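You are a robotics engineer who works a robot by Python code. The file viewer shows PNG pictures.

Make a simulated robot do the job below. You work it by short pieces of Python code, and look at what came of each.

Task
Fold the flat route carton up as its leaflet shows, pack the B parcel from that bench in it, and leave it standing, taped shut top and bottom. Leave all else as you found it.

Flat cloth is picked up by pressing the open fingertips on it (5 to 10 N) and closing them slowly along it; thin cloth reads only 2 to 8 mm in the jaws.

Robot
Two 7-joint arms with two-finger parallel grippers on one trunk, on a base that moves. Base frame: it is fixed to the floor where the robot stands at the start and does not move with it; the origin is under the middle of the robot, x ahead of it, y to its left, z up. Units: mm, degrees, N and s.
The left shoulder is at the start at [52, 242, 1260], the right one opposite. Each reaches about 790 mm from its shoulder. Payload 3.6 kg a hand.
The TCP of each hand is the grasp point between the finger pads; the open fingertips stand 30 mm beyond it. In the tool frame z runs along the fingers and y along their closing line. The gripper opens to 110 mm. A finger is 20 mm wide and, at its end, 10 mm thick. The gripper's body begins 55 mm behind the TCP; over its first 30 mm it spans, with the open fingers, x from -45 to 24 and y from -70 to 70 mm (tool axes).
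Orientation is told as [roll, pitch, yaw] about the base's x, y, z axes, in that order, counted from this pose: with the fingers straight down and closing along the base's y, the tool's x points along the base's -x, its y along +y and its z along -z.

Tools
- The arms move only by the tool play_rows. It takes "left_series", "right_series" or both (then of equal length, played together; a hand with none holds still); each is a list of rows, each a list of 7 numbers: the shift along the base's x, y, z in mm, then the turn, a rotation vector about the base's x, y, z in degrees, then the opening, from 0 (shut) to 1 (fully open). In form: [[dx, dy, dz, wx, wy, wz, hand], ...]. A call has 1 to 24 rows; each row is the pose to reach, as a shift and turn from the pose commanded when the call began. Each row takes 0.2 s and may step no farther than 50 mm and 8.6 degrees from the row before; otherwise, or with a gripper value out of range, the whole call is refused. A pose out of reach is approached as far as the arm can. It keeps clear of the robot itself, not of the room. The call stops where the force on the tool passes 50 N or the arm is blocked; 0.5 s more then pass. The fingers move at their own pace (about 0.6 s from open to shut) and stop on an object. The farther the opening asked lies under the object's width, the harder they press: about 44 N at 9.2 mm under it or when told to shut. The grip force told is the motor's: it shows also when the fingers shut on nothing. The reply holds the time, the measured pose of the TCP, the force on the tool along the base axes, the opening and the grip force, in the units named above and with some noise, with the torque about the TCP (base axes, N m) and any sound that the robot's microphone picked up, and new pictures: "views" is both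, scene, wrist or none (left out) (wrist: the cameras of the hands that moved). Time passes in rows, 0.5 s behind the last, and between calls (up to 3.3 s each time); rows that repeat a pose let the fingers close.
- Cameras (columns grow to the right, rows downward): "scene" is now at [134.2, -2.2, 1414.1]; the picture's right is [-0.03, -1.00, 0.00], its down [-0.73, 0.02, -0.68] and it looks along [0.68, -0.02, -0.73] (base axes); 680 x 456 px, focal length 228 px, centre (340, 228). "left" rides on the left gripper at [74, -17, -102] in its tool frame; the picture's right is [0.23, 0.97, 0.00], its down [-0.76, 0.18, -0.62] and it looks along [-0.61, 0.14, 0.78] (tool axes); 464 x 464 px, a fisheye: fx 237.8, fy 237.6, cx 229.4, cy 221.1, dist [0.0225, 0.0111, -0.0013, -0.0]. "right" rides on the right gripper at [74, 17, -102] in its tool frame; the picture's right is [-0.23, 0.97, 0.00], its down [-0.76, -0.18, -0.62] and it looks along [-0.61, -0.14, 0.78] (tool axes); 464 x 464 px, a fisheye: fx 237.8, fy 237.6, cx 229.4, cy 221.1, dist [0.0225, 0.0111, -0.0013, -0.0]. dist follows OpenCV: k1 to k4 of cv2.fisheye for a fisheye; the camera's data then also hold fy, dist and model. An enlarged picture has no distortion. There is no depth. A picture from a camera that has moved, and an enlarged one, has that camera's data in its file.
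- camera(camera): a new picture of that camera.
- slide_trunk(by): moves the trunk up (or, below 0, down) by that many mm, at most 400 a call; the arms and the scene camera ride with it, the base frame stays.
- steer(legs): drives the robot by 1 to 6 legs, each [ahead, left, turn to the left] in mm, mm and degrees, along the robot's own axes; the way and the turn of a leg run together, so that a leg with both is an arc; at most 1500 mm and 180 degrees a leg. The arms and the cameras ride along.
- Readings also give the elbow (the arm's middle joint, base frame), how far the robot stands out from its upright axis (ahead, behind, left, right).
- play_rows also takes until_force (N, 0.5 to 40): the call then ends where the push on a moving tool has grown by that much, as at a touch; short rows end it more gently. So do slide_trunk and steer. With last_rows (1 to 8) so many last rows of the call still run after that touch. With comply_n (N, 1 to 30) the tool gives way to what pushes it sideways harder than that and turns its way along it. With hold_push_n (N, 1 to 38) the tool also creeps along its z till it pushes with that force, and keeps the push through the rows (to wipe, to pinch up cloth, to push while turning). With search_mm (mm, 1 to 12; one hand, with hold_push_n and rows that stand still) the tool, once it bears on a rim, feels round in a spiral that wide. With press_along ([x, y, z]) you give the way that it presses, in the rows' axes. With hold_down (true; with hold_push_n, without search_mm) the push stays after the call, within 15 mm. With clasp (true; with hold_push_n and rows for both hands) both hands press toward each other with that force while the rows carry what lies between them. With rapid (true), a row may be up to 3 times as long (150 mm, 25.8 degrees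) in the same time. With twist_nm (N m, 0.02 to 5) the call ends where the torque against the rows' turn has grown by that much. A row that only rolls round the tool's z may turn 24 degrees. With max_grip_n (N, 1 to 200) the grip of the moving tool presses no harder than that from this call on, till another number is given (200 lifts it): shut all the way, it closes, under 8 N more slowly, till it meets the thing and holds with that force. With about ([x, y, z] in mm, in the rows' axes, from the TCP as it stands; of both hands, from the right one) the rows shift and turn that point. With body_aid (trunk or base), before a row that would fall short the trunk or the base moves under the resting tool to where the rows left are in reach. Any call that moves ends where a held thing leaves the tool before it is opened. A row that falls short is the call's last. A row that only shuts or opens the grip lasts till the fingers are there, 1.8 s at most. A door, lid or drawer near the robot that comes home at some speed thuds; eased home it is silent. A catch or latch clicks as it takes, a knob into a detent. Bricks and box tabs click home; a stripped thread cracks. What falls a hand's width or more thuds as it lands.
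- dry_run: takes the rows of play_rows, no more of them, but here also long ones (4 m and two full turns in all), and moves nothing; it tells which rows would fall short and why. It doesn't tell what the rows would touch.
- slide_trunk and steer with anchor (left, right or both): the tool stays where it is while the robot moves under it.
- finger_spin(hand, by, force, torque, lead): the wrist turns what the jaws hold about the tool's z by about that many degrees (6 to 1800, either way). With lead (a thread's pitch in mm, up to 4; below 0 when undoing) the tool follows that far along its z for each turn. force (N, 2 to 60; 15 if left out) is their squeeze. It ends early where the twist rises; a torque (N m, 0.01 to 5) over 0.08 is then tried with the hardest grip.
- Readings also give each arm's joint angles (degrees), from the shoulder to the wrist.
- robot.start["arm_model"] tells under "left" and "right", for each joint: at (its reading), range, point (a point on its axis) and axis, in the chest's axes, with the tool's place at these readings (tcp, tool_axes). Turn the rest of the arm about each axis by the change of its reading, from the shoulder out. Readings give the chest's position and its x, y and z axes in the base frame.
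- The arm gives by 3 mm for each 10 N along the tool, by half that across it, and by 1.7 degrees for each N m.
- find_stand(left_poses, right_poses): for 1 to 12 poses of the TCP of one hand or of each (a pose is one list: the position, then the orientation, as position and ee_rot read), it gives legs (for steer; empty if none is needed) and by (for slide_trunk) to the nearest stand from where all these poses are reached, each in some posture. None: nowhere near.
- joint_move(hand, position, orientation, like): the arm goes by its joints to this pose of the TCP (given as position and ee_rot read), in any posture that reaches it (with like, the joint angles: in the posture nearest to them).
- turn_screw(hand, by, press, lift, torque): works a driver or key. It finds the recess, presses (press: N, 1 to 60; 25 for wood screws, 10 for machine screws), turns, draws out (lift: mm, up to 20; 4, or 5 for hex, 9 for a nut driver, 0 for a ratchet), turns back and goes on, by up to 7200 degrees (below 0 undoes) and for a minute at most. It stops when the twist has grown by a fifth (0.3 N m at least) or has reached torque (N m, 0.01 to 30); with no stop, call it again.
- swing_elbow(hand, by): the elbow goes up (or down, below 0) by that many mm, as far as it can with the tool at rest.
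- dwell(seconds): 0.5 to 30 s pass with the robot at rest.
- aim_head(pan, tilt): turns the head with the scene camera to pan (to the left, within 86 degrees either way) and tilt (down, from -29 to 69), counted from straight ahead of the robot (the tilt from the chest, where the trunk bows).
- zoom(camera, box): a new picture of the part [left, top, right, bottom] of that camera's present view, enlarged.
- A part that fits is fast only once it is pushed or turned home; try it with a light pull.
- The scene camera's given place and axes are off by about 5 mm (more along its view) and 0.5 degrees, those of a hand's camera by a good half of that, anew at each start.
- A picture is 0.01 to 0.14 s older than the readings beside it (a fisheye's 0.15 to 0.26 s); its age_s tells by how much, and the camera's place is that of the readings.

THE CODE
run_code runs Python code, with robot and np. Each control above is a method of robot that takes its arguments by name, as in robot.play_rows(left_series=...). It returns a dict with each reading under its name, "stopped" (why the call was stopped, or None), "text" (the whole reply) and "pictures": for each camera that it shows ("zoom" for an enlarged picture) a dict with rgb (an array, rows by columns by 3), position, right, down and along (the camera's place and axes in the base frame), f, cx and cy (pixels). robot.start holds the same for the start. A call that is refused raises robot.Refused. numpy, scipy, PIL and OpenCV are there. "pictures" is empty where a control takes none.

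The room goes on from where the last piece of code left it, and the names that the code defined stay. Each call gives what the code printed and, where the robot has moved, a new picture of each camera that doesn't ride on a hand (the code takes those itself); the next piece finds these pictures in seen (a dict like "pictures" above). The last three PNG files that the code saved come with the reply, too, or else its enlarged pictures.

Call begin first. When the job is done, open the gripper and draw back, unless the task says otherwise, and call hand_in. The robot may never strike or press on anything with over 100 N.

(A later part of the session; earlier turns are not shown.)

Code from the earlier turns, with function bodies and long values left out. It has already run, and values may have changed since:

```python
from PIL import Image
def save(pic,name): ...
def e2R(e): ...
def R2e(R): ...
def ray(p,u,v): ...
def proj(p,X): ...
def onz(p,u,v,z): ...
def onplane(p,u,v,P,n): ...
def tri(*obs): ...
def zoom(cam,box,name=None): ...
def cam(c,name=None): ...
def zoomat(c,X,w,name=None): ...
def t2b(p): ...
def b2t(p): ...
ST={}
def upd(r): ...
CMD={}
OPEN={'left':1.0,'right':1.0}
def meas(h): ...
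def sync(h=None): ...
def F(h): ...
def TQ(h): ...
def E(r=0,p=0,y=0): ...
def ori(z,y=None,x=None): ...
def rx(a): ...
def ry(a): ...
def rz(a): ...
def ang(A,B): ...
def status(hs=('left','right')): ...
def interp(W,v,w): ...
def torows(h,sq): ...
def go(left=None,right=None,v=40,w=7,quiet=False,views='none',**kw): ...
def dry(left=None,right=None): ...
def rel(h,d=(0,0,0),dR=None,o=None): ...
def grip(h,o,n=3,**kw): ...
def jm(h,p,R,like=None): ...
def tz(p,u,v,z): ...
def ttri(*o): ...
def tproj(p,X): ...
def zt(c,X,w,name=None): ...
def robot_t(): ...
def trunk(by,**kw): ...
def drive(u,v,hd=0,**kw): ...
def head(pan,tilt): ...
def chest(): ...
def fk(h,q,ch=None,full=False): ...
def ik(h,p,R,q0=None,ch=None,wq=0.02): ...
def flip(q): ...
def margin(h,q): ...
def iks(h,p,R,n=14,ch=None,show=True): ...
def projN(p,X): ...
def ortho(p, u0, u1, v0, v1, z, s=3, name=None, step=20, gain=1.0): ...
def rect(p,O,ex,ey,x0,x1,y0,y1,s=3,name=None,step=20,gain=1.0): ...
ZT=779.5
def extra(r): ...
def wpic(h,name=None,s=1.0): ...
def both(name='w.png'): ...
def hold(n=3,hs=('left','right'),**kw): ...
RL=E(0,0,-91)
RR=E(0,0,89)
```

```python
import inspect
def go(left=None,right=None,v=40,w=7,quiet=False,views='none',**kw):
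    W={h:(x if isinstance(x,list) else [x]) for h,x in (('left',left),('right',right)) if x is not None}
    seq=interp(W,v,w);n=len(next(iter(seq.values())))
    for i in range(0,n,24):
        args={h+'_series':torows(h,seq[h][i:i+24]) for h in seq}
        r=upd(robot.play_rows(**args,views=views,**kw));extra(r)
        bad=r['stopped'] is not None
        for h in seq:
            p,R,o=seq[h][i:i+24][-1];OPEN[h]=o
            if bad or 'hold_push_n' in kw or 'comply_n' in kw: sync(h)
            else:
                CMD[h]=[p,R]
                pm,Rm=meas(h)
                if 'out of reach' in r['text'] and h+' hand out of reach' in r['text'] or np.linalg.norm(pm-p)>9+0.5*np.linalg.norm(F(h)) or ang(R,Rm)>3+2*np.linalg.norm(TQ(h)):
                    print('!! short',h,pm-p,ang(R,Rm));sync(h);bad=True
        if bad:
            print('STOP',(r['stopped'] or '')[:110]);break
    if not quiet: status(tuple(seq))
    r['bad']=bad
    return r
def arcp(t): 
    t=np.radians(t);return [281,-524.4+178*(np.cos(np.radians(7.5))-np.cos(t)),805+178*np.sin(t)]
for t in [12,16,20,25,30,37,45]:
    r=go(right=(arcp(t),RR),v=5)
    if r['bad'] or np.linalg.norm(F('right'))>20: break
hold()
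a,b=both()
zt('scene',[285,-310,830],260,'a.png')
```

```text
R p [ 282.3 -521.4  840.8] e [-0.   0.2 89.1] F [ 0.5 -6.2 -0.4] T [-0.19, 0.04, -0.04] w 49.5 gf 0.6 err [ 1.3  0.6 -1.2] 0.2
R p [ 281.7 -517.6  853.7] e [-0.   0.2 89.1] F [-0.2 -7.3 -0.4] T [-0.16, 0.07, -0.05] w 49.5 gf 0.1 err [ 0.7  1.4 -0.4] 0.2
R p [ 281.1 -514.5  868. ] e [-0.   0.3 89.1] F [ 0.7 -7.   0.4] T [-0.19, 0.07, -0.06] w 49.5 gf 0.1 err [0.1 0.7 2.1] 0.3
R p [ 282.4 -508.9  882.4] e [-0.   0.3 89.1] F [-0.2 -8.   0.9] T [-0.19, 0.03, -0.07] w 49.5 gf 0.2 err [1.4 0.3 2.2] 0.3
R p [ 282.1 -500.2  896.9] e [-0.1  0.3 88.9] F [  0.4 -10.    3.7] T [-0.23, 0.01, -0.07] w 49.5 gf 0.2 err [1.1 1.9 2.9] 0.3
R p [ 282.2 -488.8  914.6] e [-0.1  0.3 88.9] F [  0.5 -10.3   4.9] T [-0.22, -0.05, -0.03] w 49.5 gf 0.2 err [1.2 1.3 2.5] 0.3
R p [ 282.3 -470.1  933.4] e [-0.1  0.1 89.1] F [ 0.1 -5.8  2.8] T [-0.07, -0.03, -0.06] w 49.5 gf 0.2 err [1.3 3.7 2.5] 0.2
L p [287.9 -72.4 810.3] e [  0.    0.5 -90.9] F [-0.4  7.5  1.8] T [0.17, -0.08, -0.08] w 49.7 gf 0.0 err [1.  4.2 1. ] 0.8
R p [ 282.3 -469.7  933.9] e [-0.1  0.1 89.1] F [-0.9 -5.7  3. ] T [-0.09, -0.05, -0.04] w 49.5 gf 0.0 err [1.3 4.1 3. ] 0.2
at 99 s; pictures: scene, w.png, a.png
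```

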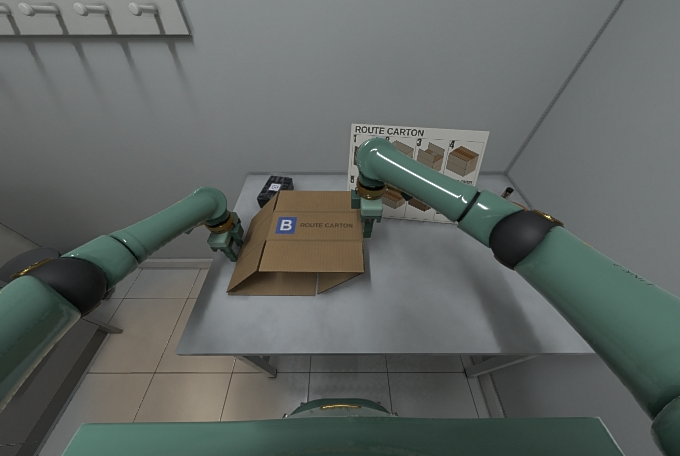

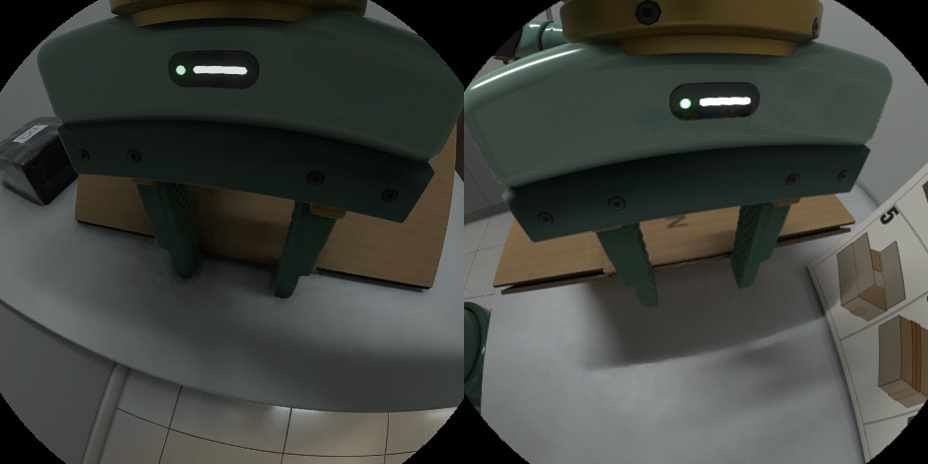

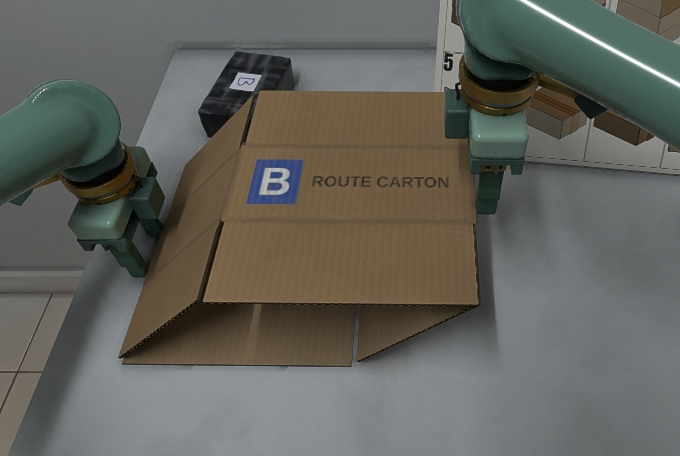

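```python
def leftstop(lam,vin=-85.0):
    l=np.radians(lam);return ([286,vin+30*np.sin(l)+10*np.cos(l),ZT+1.5+30*np.cos(l)+10*np.sin(l)],rx(-lam)@RL)
print(leftstop(40)[1].round(2))
CMD['right'][0]=CMD['right'][0]+np.array([0,4,0])
for t,lam in [(52,12),(60,24),(70,35),(80,42),(90,48),(100,52)]:
    r=go(left=leftstop(lam),right=(np.array(arcp(t))+[0,4,0],RR),v=8,w=4)
    if r['bad'] or np.linalg.norm(F('right'))>20: break
hold()
print(ST['left_joint angles'])
a,b=both()
zt('scene',[285,-250,880],300,'a.png')
```

```text
[[ 0.   1.   0. ]
 [ 0.8 -0.  -0.6]
 [-0.6  0.  -0.8]]
L p [287.1 -69.7 814.1] e [  0.  -11.6 -91.2] F [ 0.8  2.9 -1.7] T [0.09, 0.02, 0.05] w 49.7 gf 0.1 err [ 1.1 -0.7  1.7] 0.5
R p [ 281.5 -454.2  947.4] e [ 0.  -0.2 89.1] F [ 0.3 -2.5 -0.4] T [-0.04, 0.03, -0.05] w 49.5 gf 0.1 err [ 0.5 -0.7  2.1] 0.2
L p [285.5 -63.  813.6] e [  0.4 -23.6 -91.3] F [ 0.1  2.  -1.5] T [0.09, 0.05, 0.06] w 49.7 gf 0.0 err [-0.5  0.7  1.1] 0.5
R p [ 282.6 -432.4  962. ] e [ 0.  -0.3 89.1] F [-0.1 -1.5  0.6] T [-0.04, -0.03, 0.0] w 49.5 gf 0.1 err [1.6 0.5 2.8] 0.3
L p [286.  -60.2 812.1] e [  0.5 -34.5 -91.2] F [ 0.8  1.3 -1. ] T [0.05, -0.02, 0.03] w 49.7 gf 0.0 err [-0.  -0.6  0.8] 0.5
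R p [ 282.3 -402.   974.7] e [ 0.  -0.3 89.2] F [-0.1 -1.1 -0.2] T [-0.05, 0.03, -0.01] w 49.5 gf 0.0 err [1.3 2.8 2.4] 0.4
L p [284.3 -57.9 811.3] e [  0.6 -39.9 -91.2] F [ 0.6  1.5 -1.2] T [0.09, -0.01, 0.03] w 49.7 gf 0.2 err [-1.7 -0.4  1.3] 2.1
R p [ 281.2 -374.   981.2] e [ 0.  -0.3 89.2] F [ 0.1 -1.3 -1.2] T [-0.01, -0.02, 0.02] w 49.5 gf 0.1 err [0.2 0.8 0.9] 0.4
   >> left hand out of reach, approached as far as the arm can: row 2 (row 2: the arm is stretched; short by 3.0 mm and 2.0 degrees)
!! short left [-1.4 -3.4  4. ] 7.6990697237131895
STOP 
L p [284.6 -59.5 812.5] e [  0.6 -40.3 -91.1] F [-0.1  1.1 -1. ] T [0.06, 0.02, 0.02] w 49.7 gf 0.2 err [0. 0. 0.] 0.0
R p [ 280.9 -357.6  982.5] e [ 0.  -0.3 89.3] F [-0.6 -1.7  0.3] T [0.02, -0.01, 0.04] w 49.5 gf 0.1 err [0. 0. 0.] 0.0
L p [284.6 -59.6 812.6] e [  0.5 -40.3 -91.1] F [-0.2  0.4 -0.5] T [0.03, 0.04, -0.02] w 49.7 gf 0.1 err [-0.  -0.1  0.1] 0.1
R p [ 281.  -357.9  982.4] e [-0.1 -0.3 89.2] F [-0.5 -1.  -1.4] T [-0.04, 0.01, 0.03] w 49.5 gf 0.0 err [ 0.1 -0.3 -0.1] 0.1
[63.1, 24.3, -47.8, 8.3, 127.3, -99.6, -91.6]
at 105 s; pictures: scene, w.png, a.png
```

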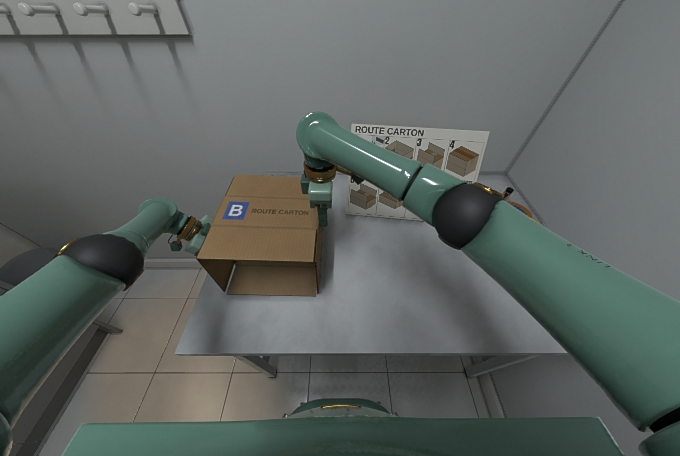

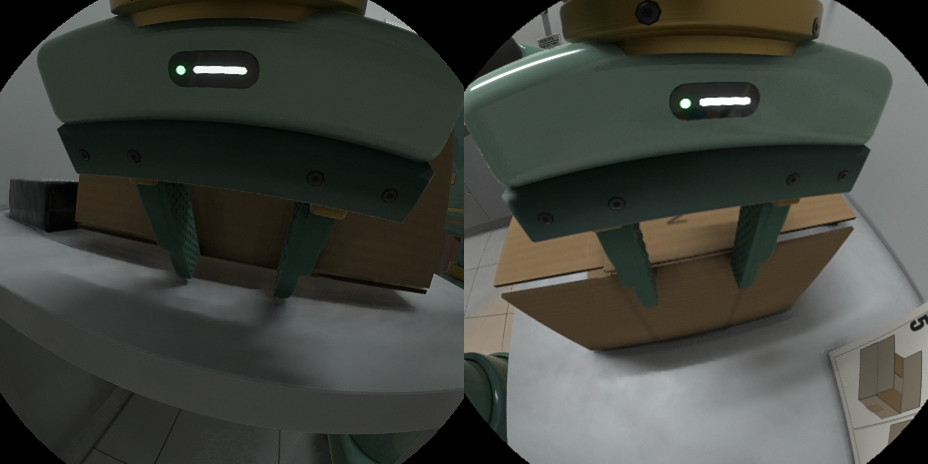

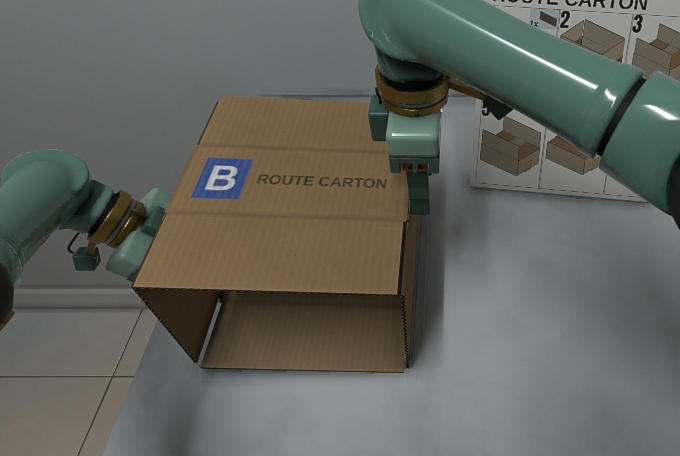

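```python
r=go(right=rel('right',[0,0,-18]),v=6)
drive(-225,-250,anchor='both')
hold()
print(ST['left_joint angles'],ST['right_joint angles'])
def front(name='a.png',u=143,v0=-480,v1=20,z0=760,z1=1000):
    p=zt('scene',[200,(v0+v1)/2,880],330)
    rect(p,[u,0,0],[0,-1,0],[0,0,1],-v1,-v0,z0,z1,1.8,name=name,gain=1.3);return p
front()
```

```text
R p [ 281.1 -358.5  964.7] e [ 0.1 -0.4 89.3] F [-0.4 -1.1  1.1] T [-0.0, -0.01, 0.01] w 49.5 gf 0.0 err [ 0.2 -0.8  0.2] 0.1
   >> cut short: leg 1
robot (array([-257.6, -387.5]), np.float64(0.10000000000000053)) None
L p [283.4 -58.5 812.7] e [  0.5 -40.9 -91.1] F [ 1.3  0.7 -1. ] T [0.02, 0.02, 0.01] w 49.7 gf 0.0 err [ 0.2  0.5 -0.1] 0.0
R p [ 281.5 -358.5  964.9] e [ 0.  -0.3 89.2] F [-1.1 -0.8 -0.8] T [-0.01, 0.02, 0.0] w 49.5 gf 0.1 err [ 0.2  0.4 -0.1] 0.1
[64.6, 22.0, -45.2, 3.1, 124.8, -100.0, -94.1] [75.8, -4.8, -69.1, 54.7, 100.0, -117.1, 4.5]
at 108 s; pictures: scene, a.png
```

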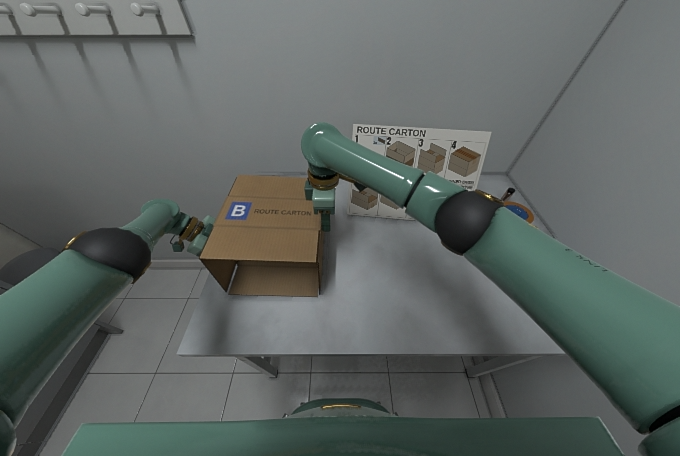

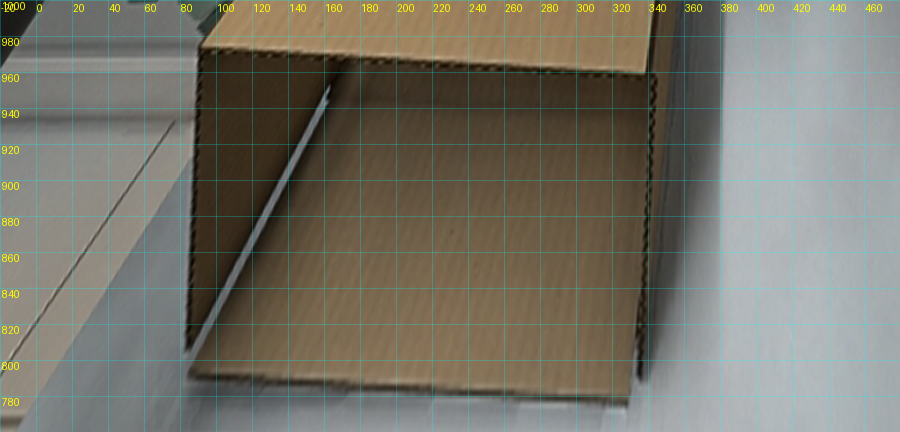

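```python
for t in [78,70,62,55]:
    p=np.array(arcp(t))+[0,4,-18]
    r=go(right=(p,RR),v=8)
    hold(4,('right',))
front()
a,b=both()
```

```text
R p [ 280.7 -379.7  960.4] e [-0.1  0.  89.1] F [ 0.1 -0.5  1.9] T [0.01, 0.01, -0.04] w 49.5 gf 0.7 err [-0.3  1.2 -0.7] 0.1
R p [ 280.5 -379.7  960.4] e [-0.1  0.1 89.1] F [-0.3 -0.7  2.6] T [0.01, -0.02, -0.02] w 49.5 gf 0.4 err [-0.5  1.3 -0.7] 0.2
R p [ 279.9 -405.1  954.8] e [-0.1  0.  89.1] F [0.6 0.1 0.7] T [0.02, -0.04, 0.04] w 49.5 gf 0.1 err [-1.1 -0.3  0.5] 0.1
R p [ 279.8 -405.   954.8] e [ 0.   0.1 89.1] F [ 0.2 -0.8  0.4] T [0.01, -0.02, 0.0] w 49.5 gf 0.6 err [-1.2 -0.2  0.5] 0.1
R p [ 282.  -427.7  943.9] e [-0.1  0.  89. ] F [-1.2 -1.8  4.3] T [0.04, 0.06, 0.06] w 49.7 gf 0.6 err [ 1.  -0.2 -0.3] 0.1
R p [ 282.1 -427.7  943.8] e [-0.1  0.  89.1] F [-1.7 -1.2  2.6] T [0.02, 0.05, 0.07] w 49.7 gf 0.3 err [ 1.1 -0.2 -0.4] 0.1
R p [ 283.  -446.7  933.2] e [-0.1  0.  89. ] F [ 0.9 -0.8  2.2] T [0.01, 0.08, 0.09] w 49.7 gf 0.0 err [ 2.  -0.6  0.4] 0.1
R p [ 282.8 -446.5  933.2] e [-0.1  0.  89. ] F [ 0.8 -1.9  1.8] T [-0.0, 0.05, 0.0] w 49.7 gf 0.0 err [ 1.8 -0.5  0.4] 0.1
at 116 s; pictures: scene, a.png, w.png
```

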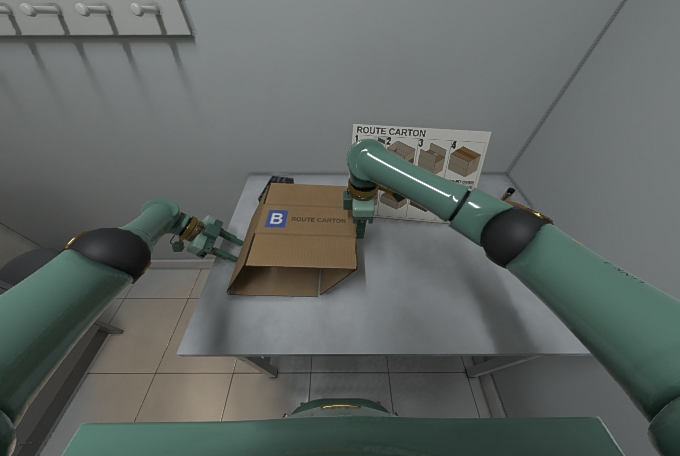

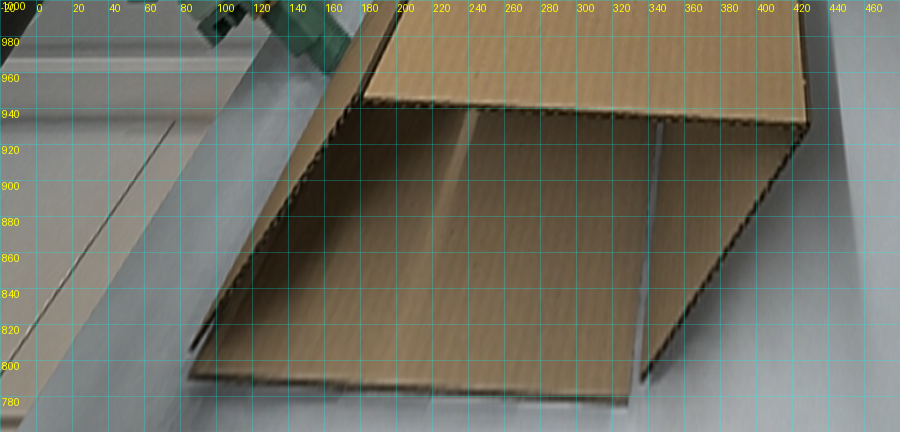

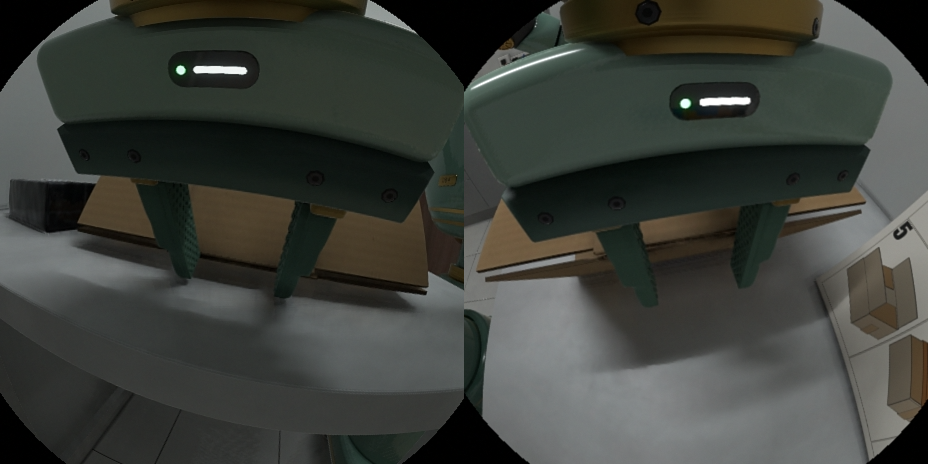

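```python
r=go(right=rel('right',[0,-6,12]),v=4)
hold(4,('right',))
r=go(right=rel('right',[0,-50,0]),v=8)
hold(4,('right',))
front()
a,b=both()
zoom('right',[130,130,330,330],'b.png')
```

```text
R p [ 281.6 -451.3  944.5] e [-0.1  0.1 88.8] F [0.6 0.5 0.1] T [-0.01, 0.03, -0.01] w 49.7 gf 0.1 err [ 0.6  0.7 -0.3] 0.2
R p [ 281.7 -451.2  944.5] e [-0.1  0.2 88.8] F [-0.4 -0.7 -0.1] T [-0.02, -0.01, 0.0] w 49.7 gf 0.0 err [ 0.7  0.8 -0.3] 0.3
R p [ 280.9 -501.9  945.7] e [-0.2  0.1 88.8] F [-0.4  0.5 -0.7] T [-0.04, 0.01, -0.04] w 49.7 gf 0.1 err [-0.1  0.2  0.9] 0.3
R p [ 281.  -501.4  945.7] e [-0.1  0.2 88.8] F [-0.   0.4 -0.6] T [-0.02, -0.02, 0.02] w 49.7 gf 0.1 err [-0.   0.7  0.9] 0.3
at 121 s; pictures: scene, a.png, w.png, b.png
```

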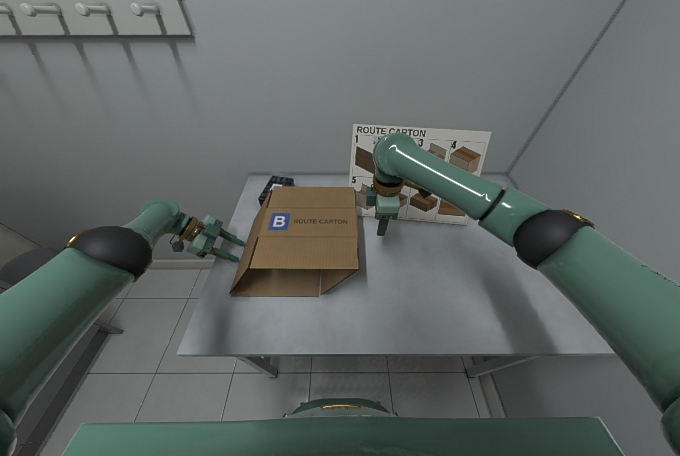

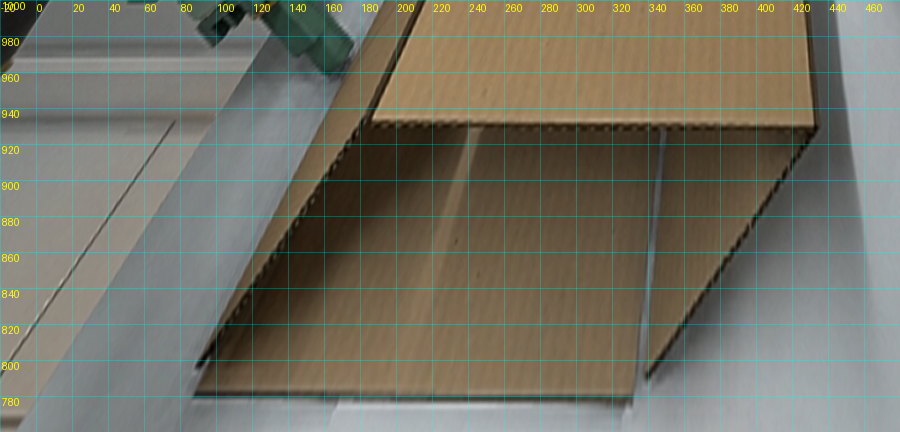

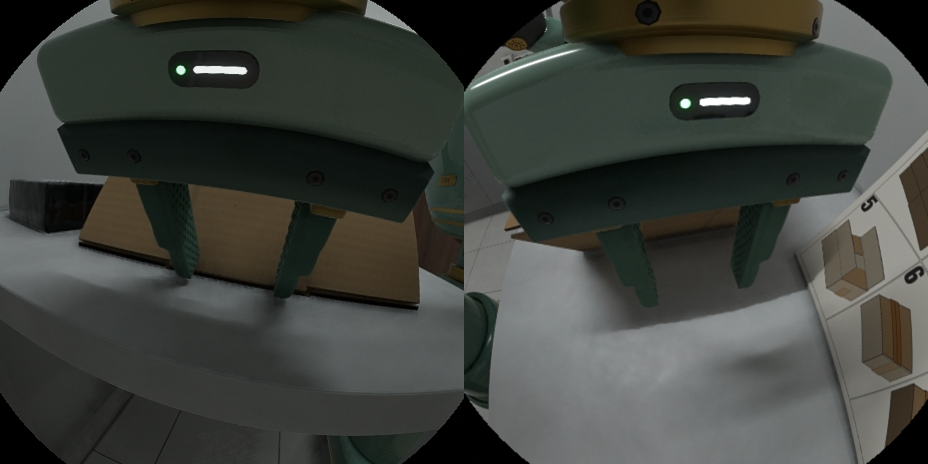

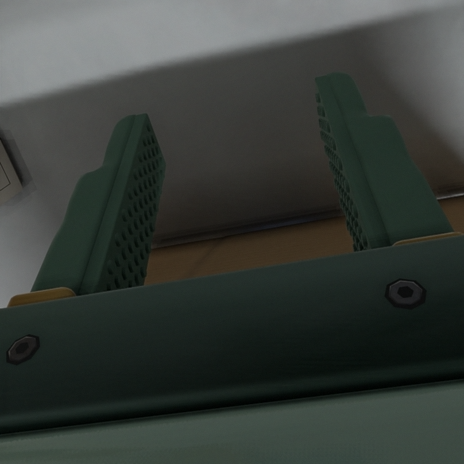

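```python
r=go(left=([200,-30,900],E(0,0,-91)),right=([230,-520,1010],RR))
drive(-215,-250)
trunk(-40)
status()
l=leftstop(60,-86)
r=go(left=[(l[0]+np.array([0,30,50]),l[1]),(l[0]+np.array([0,10,3]),l[1])],right=[([281,-470,1000],RR),([281,-465,945],RR)],v=30)
r=go(left=(l[0]+np.array([0,0,1]),l[1]),v=5)
print(ST['left_joint angles'],ST['right_joint angles'])
front();a,b=both()
```

```text
>> left hand out of reach, approached as far as the arm can: row 1 (row 1: joint 4 at its end (1 is at the shoulder); short by 21.0 mm and 7.0 degrees)
!! short left [ 84.4 -28.2 -87.6] 40.903805725090386
STOP 
L p [284.4 -58.2 812.4] e [  0.6 -40.9 -91.1] F [ 0.1  0.7 -0.3] T [0.01, -0.01, 0.02] w 50.0 gf 0.2 err [0. 0. 0.] 0.0
R p [ 272.2 -504.6  955.9] e [-0.2  0.2 88.8] F [ 0.5 -0.2 -0.8] T [0.02, 0.01, 0.0] w 49.7 gf 0.1 err [0. 0. 0.] 0.0
robot (array([-213.3, -254.5]), np.float64(0.3000000000000007)) None
chest [-167.  -254.2 1199.4] [-314.0, 449.0]
L p [322.7  83.1 760.5] e [ -1.6 -41.  -89.5] F [ 0.7 -0.4  0.3] T [-0.01, 0.0, 0.01] w 50.0 gf 0.0 err [0. 0. 0.] 0.0
R p [ 312.8 -365.   916.7] e [ 0.  0. 89.] F [-0.4 -0.5  0.9] T [0.0, 0.03, 0.01] w 49.7 gf 0.0 err [0. 0. 0.] 0.0
   >> left hand out of reach, approached as far as the arm can: row 1 (row 1: joint 4 at its end (1 is at the shoulder); short by 27.0 mm and 3.0 degrees)
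!! short left [ 37.6 124.  -46. ] 18.605891624107517
STOP 
L p [323.6  78.9 761.7] e [ -1.7 -41.5 -89.3] F [-0.2 -0.1 -0.7] T [0.05, -0.03, 0.01] w 50.0 gf 0.1 err [0. 0. 0.] 0.0
R p [ 307.1 -386.6  933.8] e [ 0.  0. 89.] F [-0.8  0.4  0.8] T [-0.01, -0.02, -0.03] w 49.7 gf 0.2 err [0. 0. 0.] 0.0
   >> left hand out of reach, approached as far as the arm can: row 2 (row 2: joint 4 at its end (1 is at the shoulder); short by 6.0 mm and 1.0 degrees)
!! short left [ 28.5 101.9 -35.5] 13.913676407653067
STOP 
L p [322.   73.7 761.4] e [ -1.8 -42.5 -89.9] F [-0.  -0.3  0.4] T [0.05, -0.02, -0.01] w 50.0 gf 0.0 err [0. 0. 0.] 0.0
[65.1, 20.5, 9.1, 1.8, 72.7, -102.5, -94.2] [81.1, 28.2, -79.2, 87.9, 112.0, -112.5, 6.2]
at 132 s; pictures: scene, a.png, w.png
```

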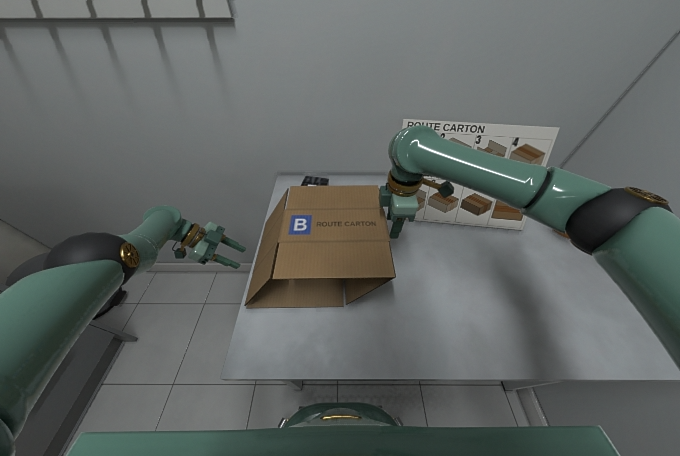

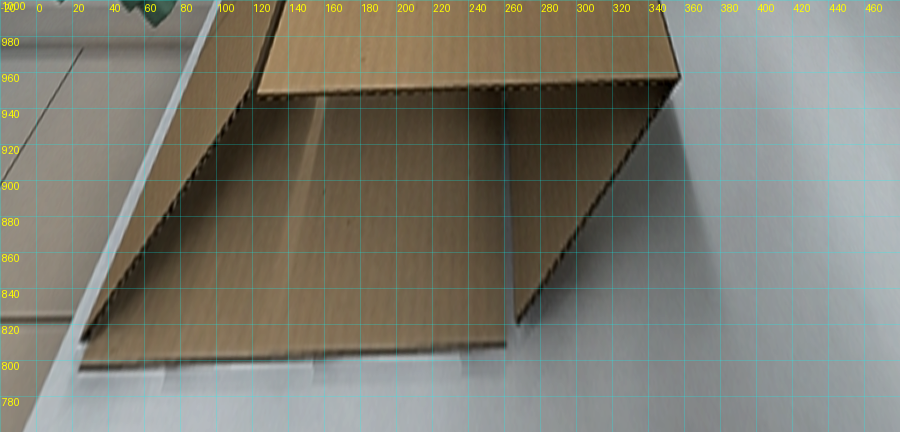

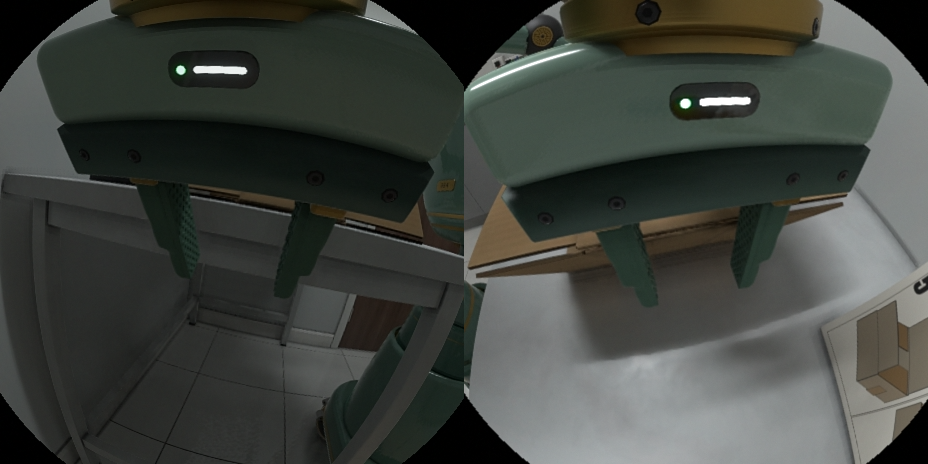

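```python
_go=go
class Halt(Exception): pass
def go(*a,soft=False,**kw):
    r=_go(*a,**kw)
    if r['bad'] and not soft and not ('until_force' in kw and r['stopped'] and 'as was asked' in r['stopped']): raise Halt(r['stopped'])
    return r
r=go(right=[rel('right',[0,-40,15]),rel('right',[-30,-70,90])],v=20)
trunk(160)
r=upd(robot.steer(legs=[[0,60,0]]));sync()
status()
q,e=ik('left',np.array([230,160,990.]),E(0,0,-90),[55,45,-65,80,100,-100,-40]);print(q,e)
jm('left',[230,160,990],E(0,0,-90),like=q)
```

```text
R p [ 276.  -455.7 1022.1] e [ 0.  0. 89.] F [-0.2  1.1  0. ] T [0.0, 0.01, 0.0] w 49.7 gf 0.1 err [-1.1  0.9 -1.7] 0.0
chest [-201.6 -255.3 1360. ] [-474.0, 289.0]
L p [326.  135.1 967. ] e [  5.4 -42.3 -94.5] F [-0.8 -0.1 -0.2] T [0.0, 0.01, -0.01] w 50.0 gf 0.0 err [0. 0. 0.] 0.0
R p [ 276.5 -395.3 1182.9] e [ 0.1  0.1 89.1] F [-0.3  0.2  1.1] T [-0.02, 0.03, 0.0] w 49.7 gf 0.1 err [0. 0. 0.] 0.0
[ 51.7  54.2 -65.1  89.7  96.9 -97.  -28.7] 0.004277781662130607
L p [229.  159.8 990.7] e [  0.   -0.1 -89.9] F [ 0.2 -0.2  0.4] T [-0.02, -0.04, 0.0] w 50.0 gf 0.1 err [0. 0. 0.] 0.0
[51.4, 54.3, -64.5, 90.3, 97.1, -97.6, -28.2]
at 141 s; pictures: scene
```

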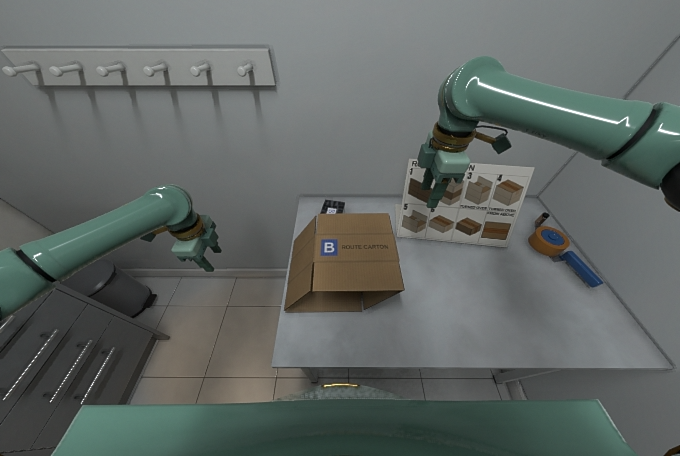

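```python
Z=zt('scene',[330,-190,850],200,'a.png')
ortho(Z,100,640,-420,60,781,1.6,'b.png',gain=1.2)
```

```text
at 141 s; pictures: a.png, b.png
```

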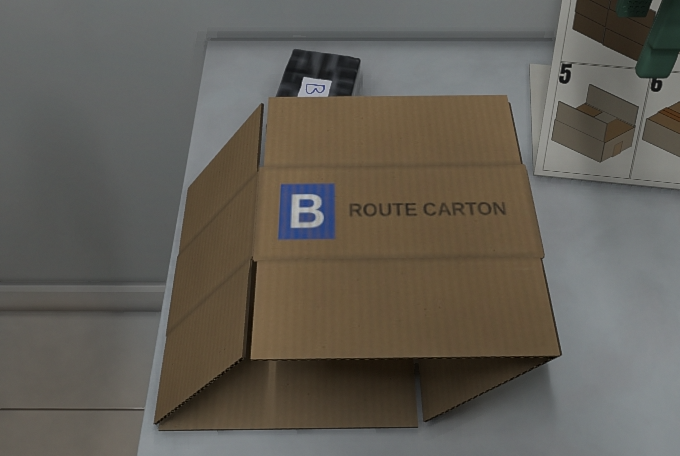

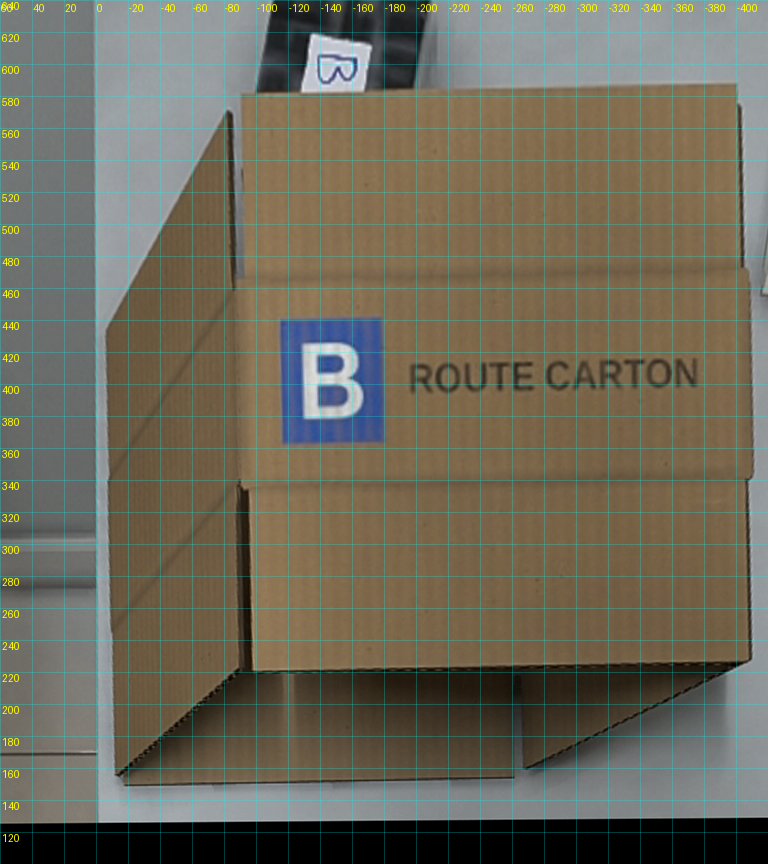

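```python
def pinchR(th,pitch=10,yaw=1.2):
    t=np.radians(th)
    R=ori([1,0,0],x=[0,-np.cos(t),np.sin(t)])
    R=R@ry(-pitch)
    return rz(yaw)@R
print(pinchR(57).round(2))
drive(-440,-185)
trunk(-120)
status()
pl=np.array([95,-62,870.]);pr=pl+[5,-250,0]
for h,p in (('left',pl),('right',pr)):
    print(h,ST[h+'_joint angles']);o=iks(h,p,pinchR(57),n=10)
```

```text
[[ 0.2  0.   1. ]
 [-0.5 -0.8  0.1]
 [ 0.8 -0.5 -0.1]]
robot (array([-442.3, -187.4]), np.float64(0.3000000000000007)) None
chest [-403.6 -186.6 1240.9] [-353.0, 411.0]
L p [  6.5 166.5 871.9] e [ -0.   -0.1 -89.8] F [-0.1 -1.   0.6] T [0.01, -0.05, 0.02] w 50.0 gf 0.0 err [0. 0. 0.] 0.0
R p [  54.1 -386.6 1063.3] e [ 0.   0.1 89.1] F [-0.4 -0.3  1. ] T [-0.03, 0.0, -0.03] w 49.7 gf 0.0 err [0. 0. 0.] 0.0
left [50.9, 57.3, -61.6, 96.2, 96.1, -98.0, -25.7]
47 [ 42.4  24.4 -84.1  88.2 -19.7 -87.3 -82.5] elbow [-208.2  159.2 1003. ]
47 [ 52.6  24.2 -98.6  88.2  -8.3 -95.9 -71.3] elbow [-174.1  158.5 1032.7]
47 [ 36.7  23.5 -75.9  88.2 -25.9 -82.  -88.7] elbow [-228.5  154.9  987.3]
46 [ 34.7  23.  -73.   88.2 -28.1 -80.  -90.8] elbow [-235.6  152.6  982. ]
42 [ 25.5  19.2 -59.2  88.2 103.1  69.9  40.6] elbow [-271.1  135.   958.7]
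42 [ 24.6  18.7 -57.9  88.2 102.8  68.8  40.3] elbow [-274.4  132.8  956.7]
right [97.7, 41.7, -89.7, 98.3, 127.7, -111.4, 4.1]
53 [ 48.3  32.  -92.   91.2 -26.3 -73.4 -13.8] elbow [-193.5 -567.2 1031.5]
53 [ 43.5  31.9 -85.2  91.2 -30.  -69.4 -18.5] elbow [-208.6 -566.9 1018.5]
53 [ 38.4  31.2 -77.8  91.2 -33.8 -65.  -23.6] elbow [-225.2 -564.3 1004.8]
51 [ 27.9  27.9 -62.5  91.2 -41.4 -54.9 -34.5] elbow [-261.1 -550.6  977.5]
50 [ 26.4  27.2 -60.2  91.2 -42.5 -53.3 -36.3] elbow [-266.8 -547.4  973.5]
39 [ 13.   16.2 -37.4  91.2 -52.1 -35.1 -56.4] elbow [-321.6 -497.7  939.7]
at 144 s; pictures: scene
```

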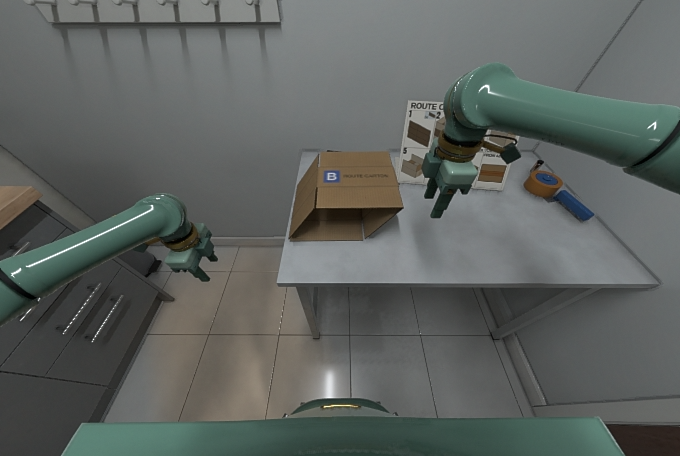

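```python
def goto_j(h,p,R,q0):
    q,e=ik(h,np.array(p,float),R,q0);assert e<2,(q,e);return jm(h,p,R,like=q)
goto_j('left',[30,-62,930],pinchR(57),[48,24,-92,88,-14,-90,-76])
goto_j('right',[35,-312,950],pinchR(57),[48,32,-92,91,-26,-73,-14])
RUP=ry(90)
print((RUP@pinchR(90,yaw=0)).round(2))
def seqd(v):
    return [([170,v,870],pinchR(57)),([170,v,930],pinchR(120)),([150,v,960],pinchR(90,yaw=0)),([80,v,1020],ry(45)@pinchR(90,yaw=0)),([30,v,1040],RUP@pinchR(90,yaw=0))]
dry(left=seqd(-62),right=seqd(-312))
```

```text
L p [ 29.3 -62.5 931.3] e [-75.   55.6 109.2] F [-0.6  0.9  0. ] T [0.01, -0.03, -0.02] w 50.0 gf 0.1 err [0. 0. 0.] 0.0
[41.6, 31.4, -85.9, 111.7, -11.0, -105.1, -85.1]
R p [  36.5 -311.7  951.7] e [-75.1  55.7 109.1] F [-0.1  0.  -0.5] T [0.02, 0.01, 0.0] w 49.7 gf 0.1 err [0. 0. 0.] 0.0
[44.3, 40.6, -86.2, 118.2, -17.4, -86.2, -26.0]
[[ 1.  -0.  -0.2]
 [-0.  -1.   0. ]
 [-0.2 -0.  -1. ]]
every row is in reach
at 150 s; pictures: scene
```

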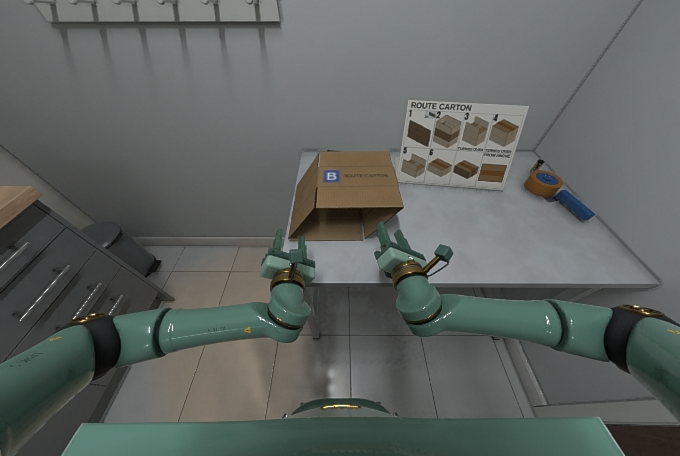

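```python
r=go(left=([85,-65,875],pinchR(57)),right=([90,-316,875],pinchR(57)),v=25)
a,b=both()
Z=zt('scene',[170,-190,860],150,'a.png')
ims=[rect(p,[153,-185,0],[0.021,-1,0],[0,0,1],-200,200,765,950,2.3,gain=1.4) for p in (a,b,Z)]
Image.fromarray(np.vstack([np.array(i) for i in ims])).save('b.png')
```

```text
L p [ 84.9 -64.  873.5] e [-75.2  55.7 109. ] F [-0.2 -0.4  0.2] T [0.01, -0.0, 0.0] w 50.0 gf 0.1 err [-0.1  1.  -1.5] 0.1
R p [  87.9 -318.2  871.3] e [-75.5  55.6 108.9] F [ 0.4 -0.2 -0.3] T [-0.0, -0.03, 0.01] w 49.7 gf 0.0 err [-2.1 -2.2 -3.7] 0.3
at 152 s; pictures: scene, w.png, a.png, b.png
```

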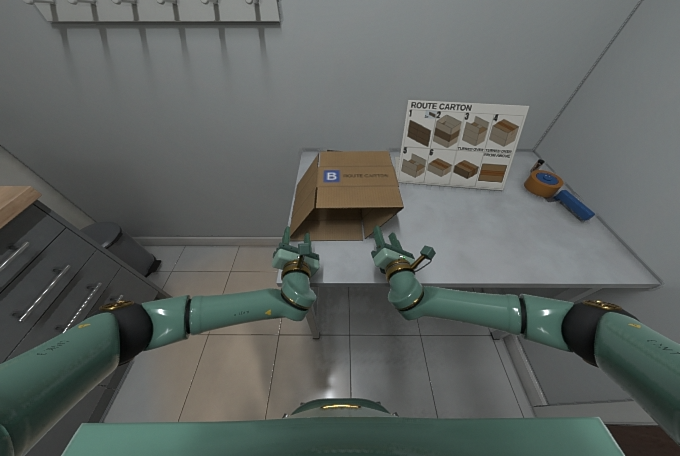

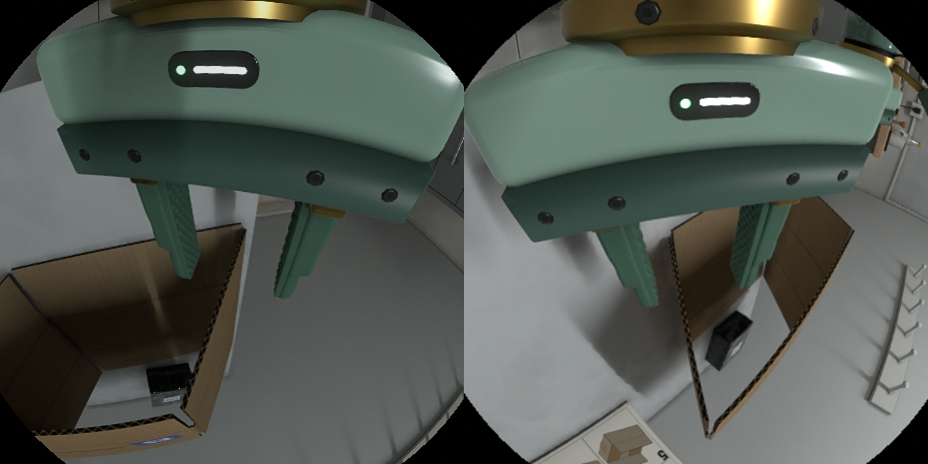

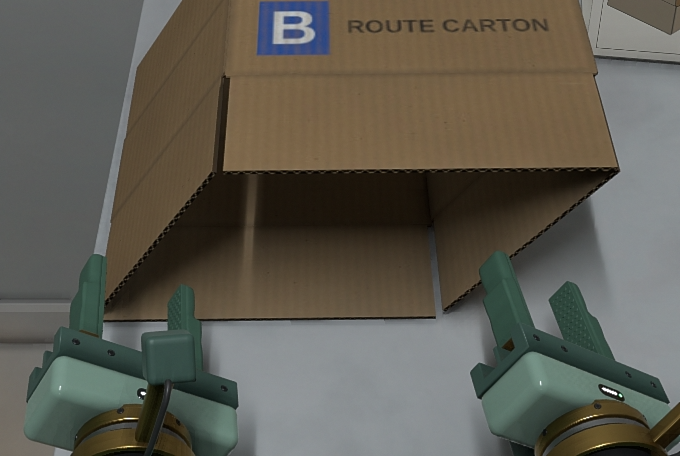

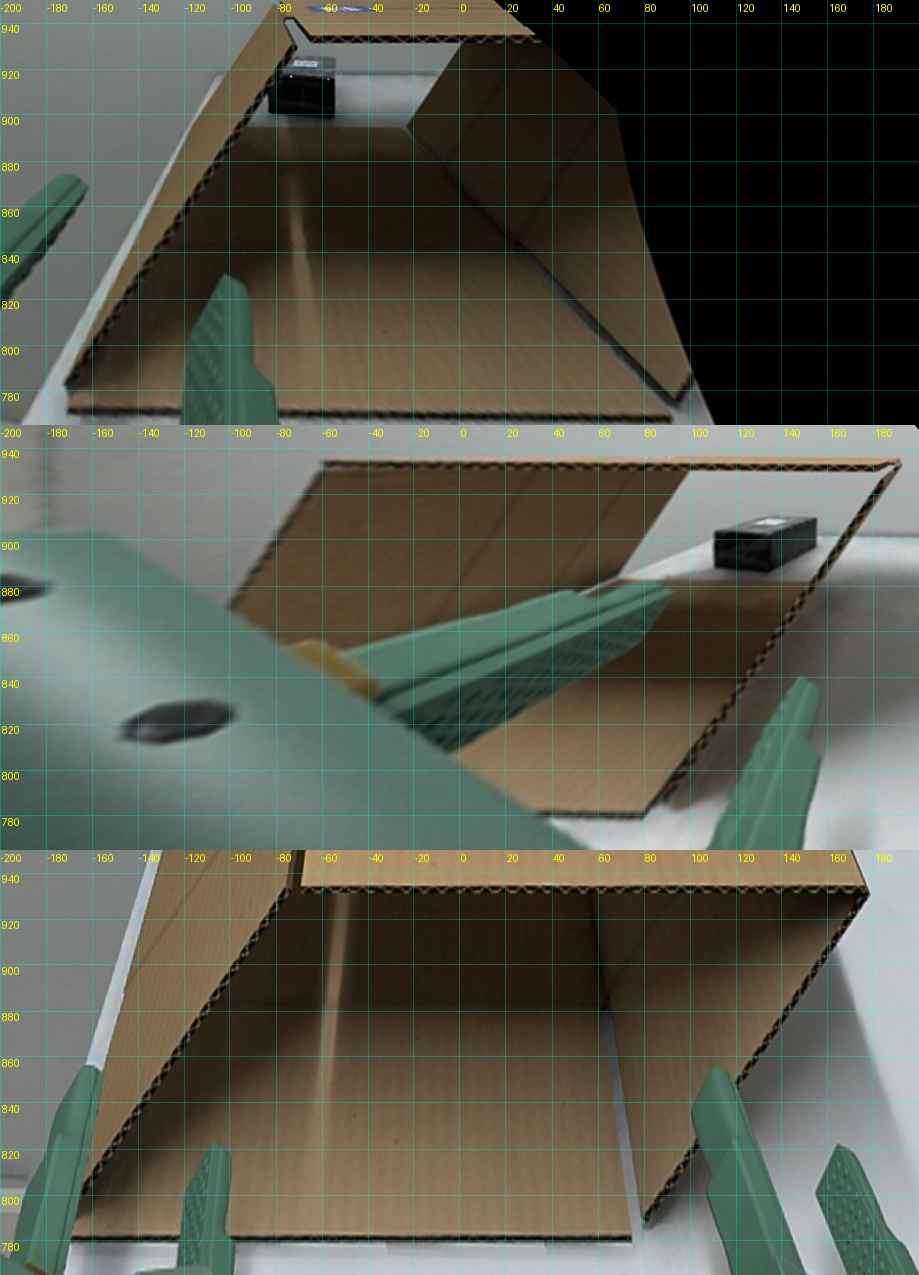

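```python
r=go(left=([161,-68,865],pinchR(56.5)),right=([166,-318.5,865],pinchR(56.5)),v=15)
hold()
a,b=both()
def toolrect(h,p,z,name=None,s=5):
    P,R=meas(h)
    return rect(p,P+R[:,2]*z,R[:,1],R[:,0],-45,45,-40,80,s,name=name,step=10,gain=1.4)
Image.fromarray(np.hstack([np.array(toolrect('left',a,-11)),np.array(toolrect('right',b,-11))])).save('b.png')
```

```text
L p [162.7 -69.8 864.8] e [-75.4  55.2 108.8] F [ 0.1  0.4 -0.2] T [0.0, 0.02, 0.01] w 50.0 gf 0.1 err [ 1.7 -1.8 -0.2] 0.1
R p [ 164.3 -319.6  864. ] e [-75.5  55.1 108.7] F [ 0.6  0.3 -0.4] T [0.01, -0.05, 0.01] w 49.7 gf 0.2 err [-1.7 -1.1 -1. ] 0.2
L p [162.8 -69.7 864.7] e [-75.4  55.3 109. ] F [0.5 0.2 0.1] T [-0.03, 0.02, 0.03] w 50.0 gf 0.1 err [ 1.8 -1.7 -0.3] 0.2
R p [ 164.3 -319.7  863.7] e [-75.5  55.1 108.8] F [ 0.3 -0.1  0.2] T [-0.01, 0.01, 0.01] w 49.7 gf 0.0 err [-1.7 -1.2 -1.3] 0.2
at 154 s; pictures: scene, w.png, b.png
```

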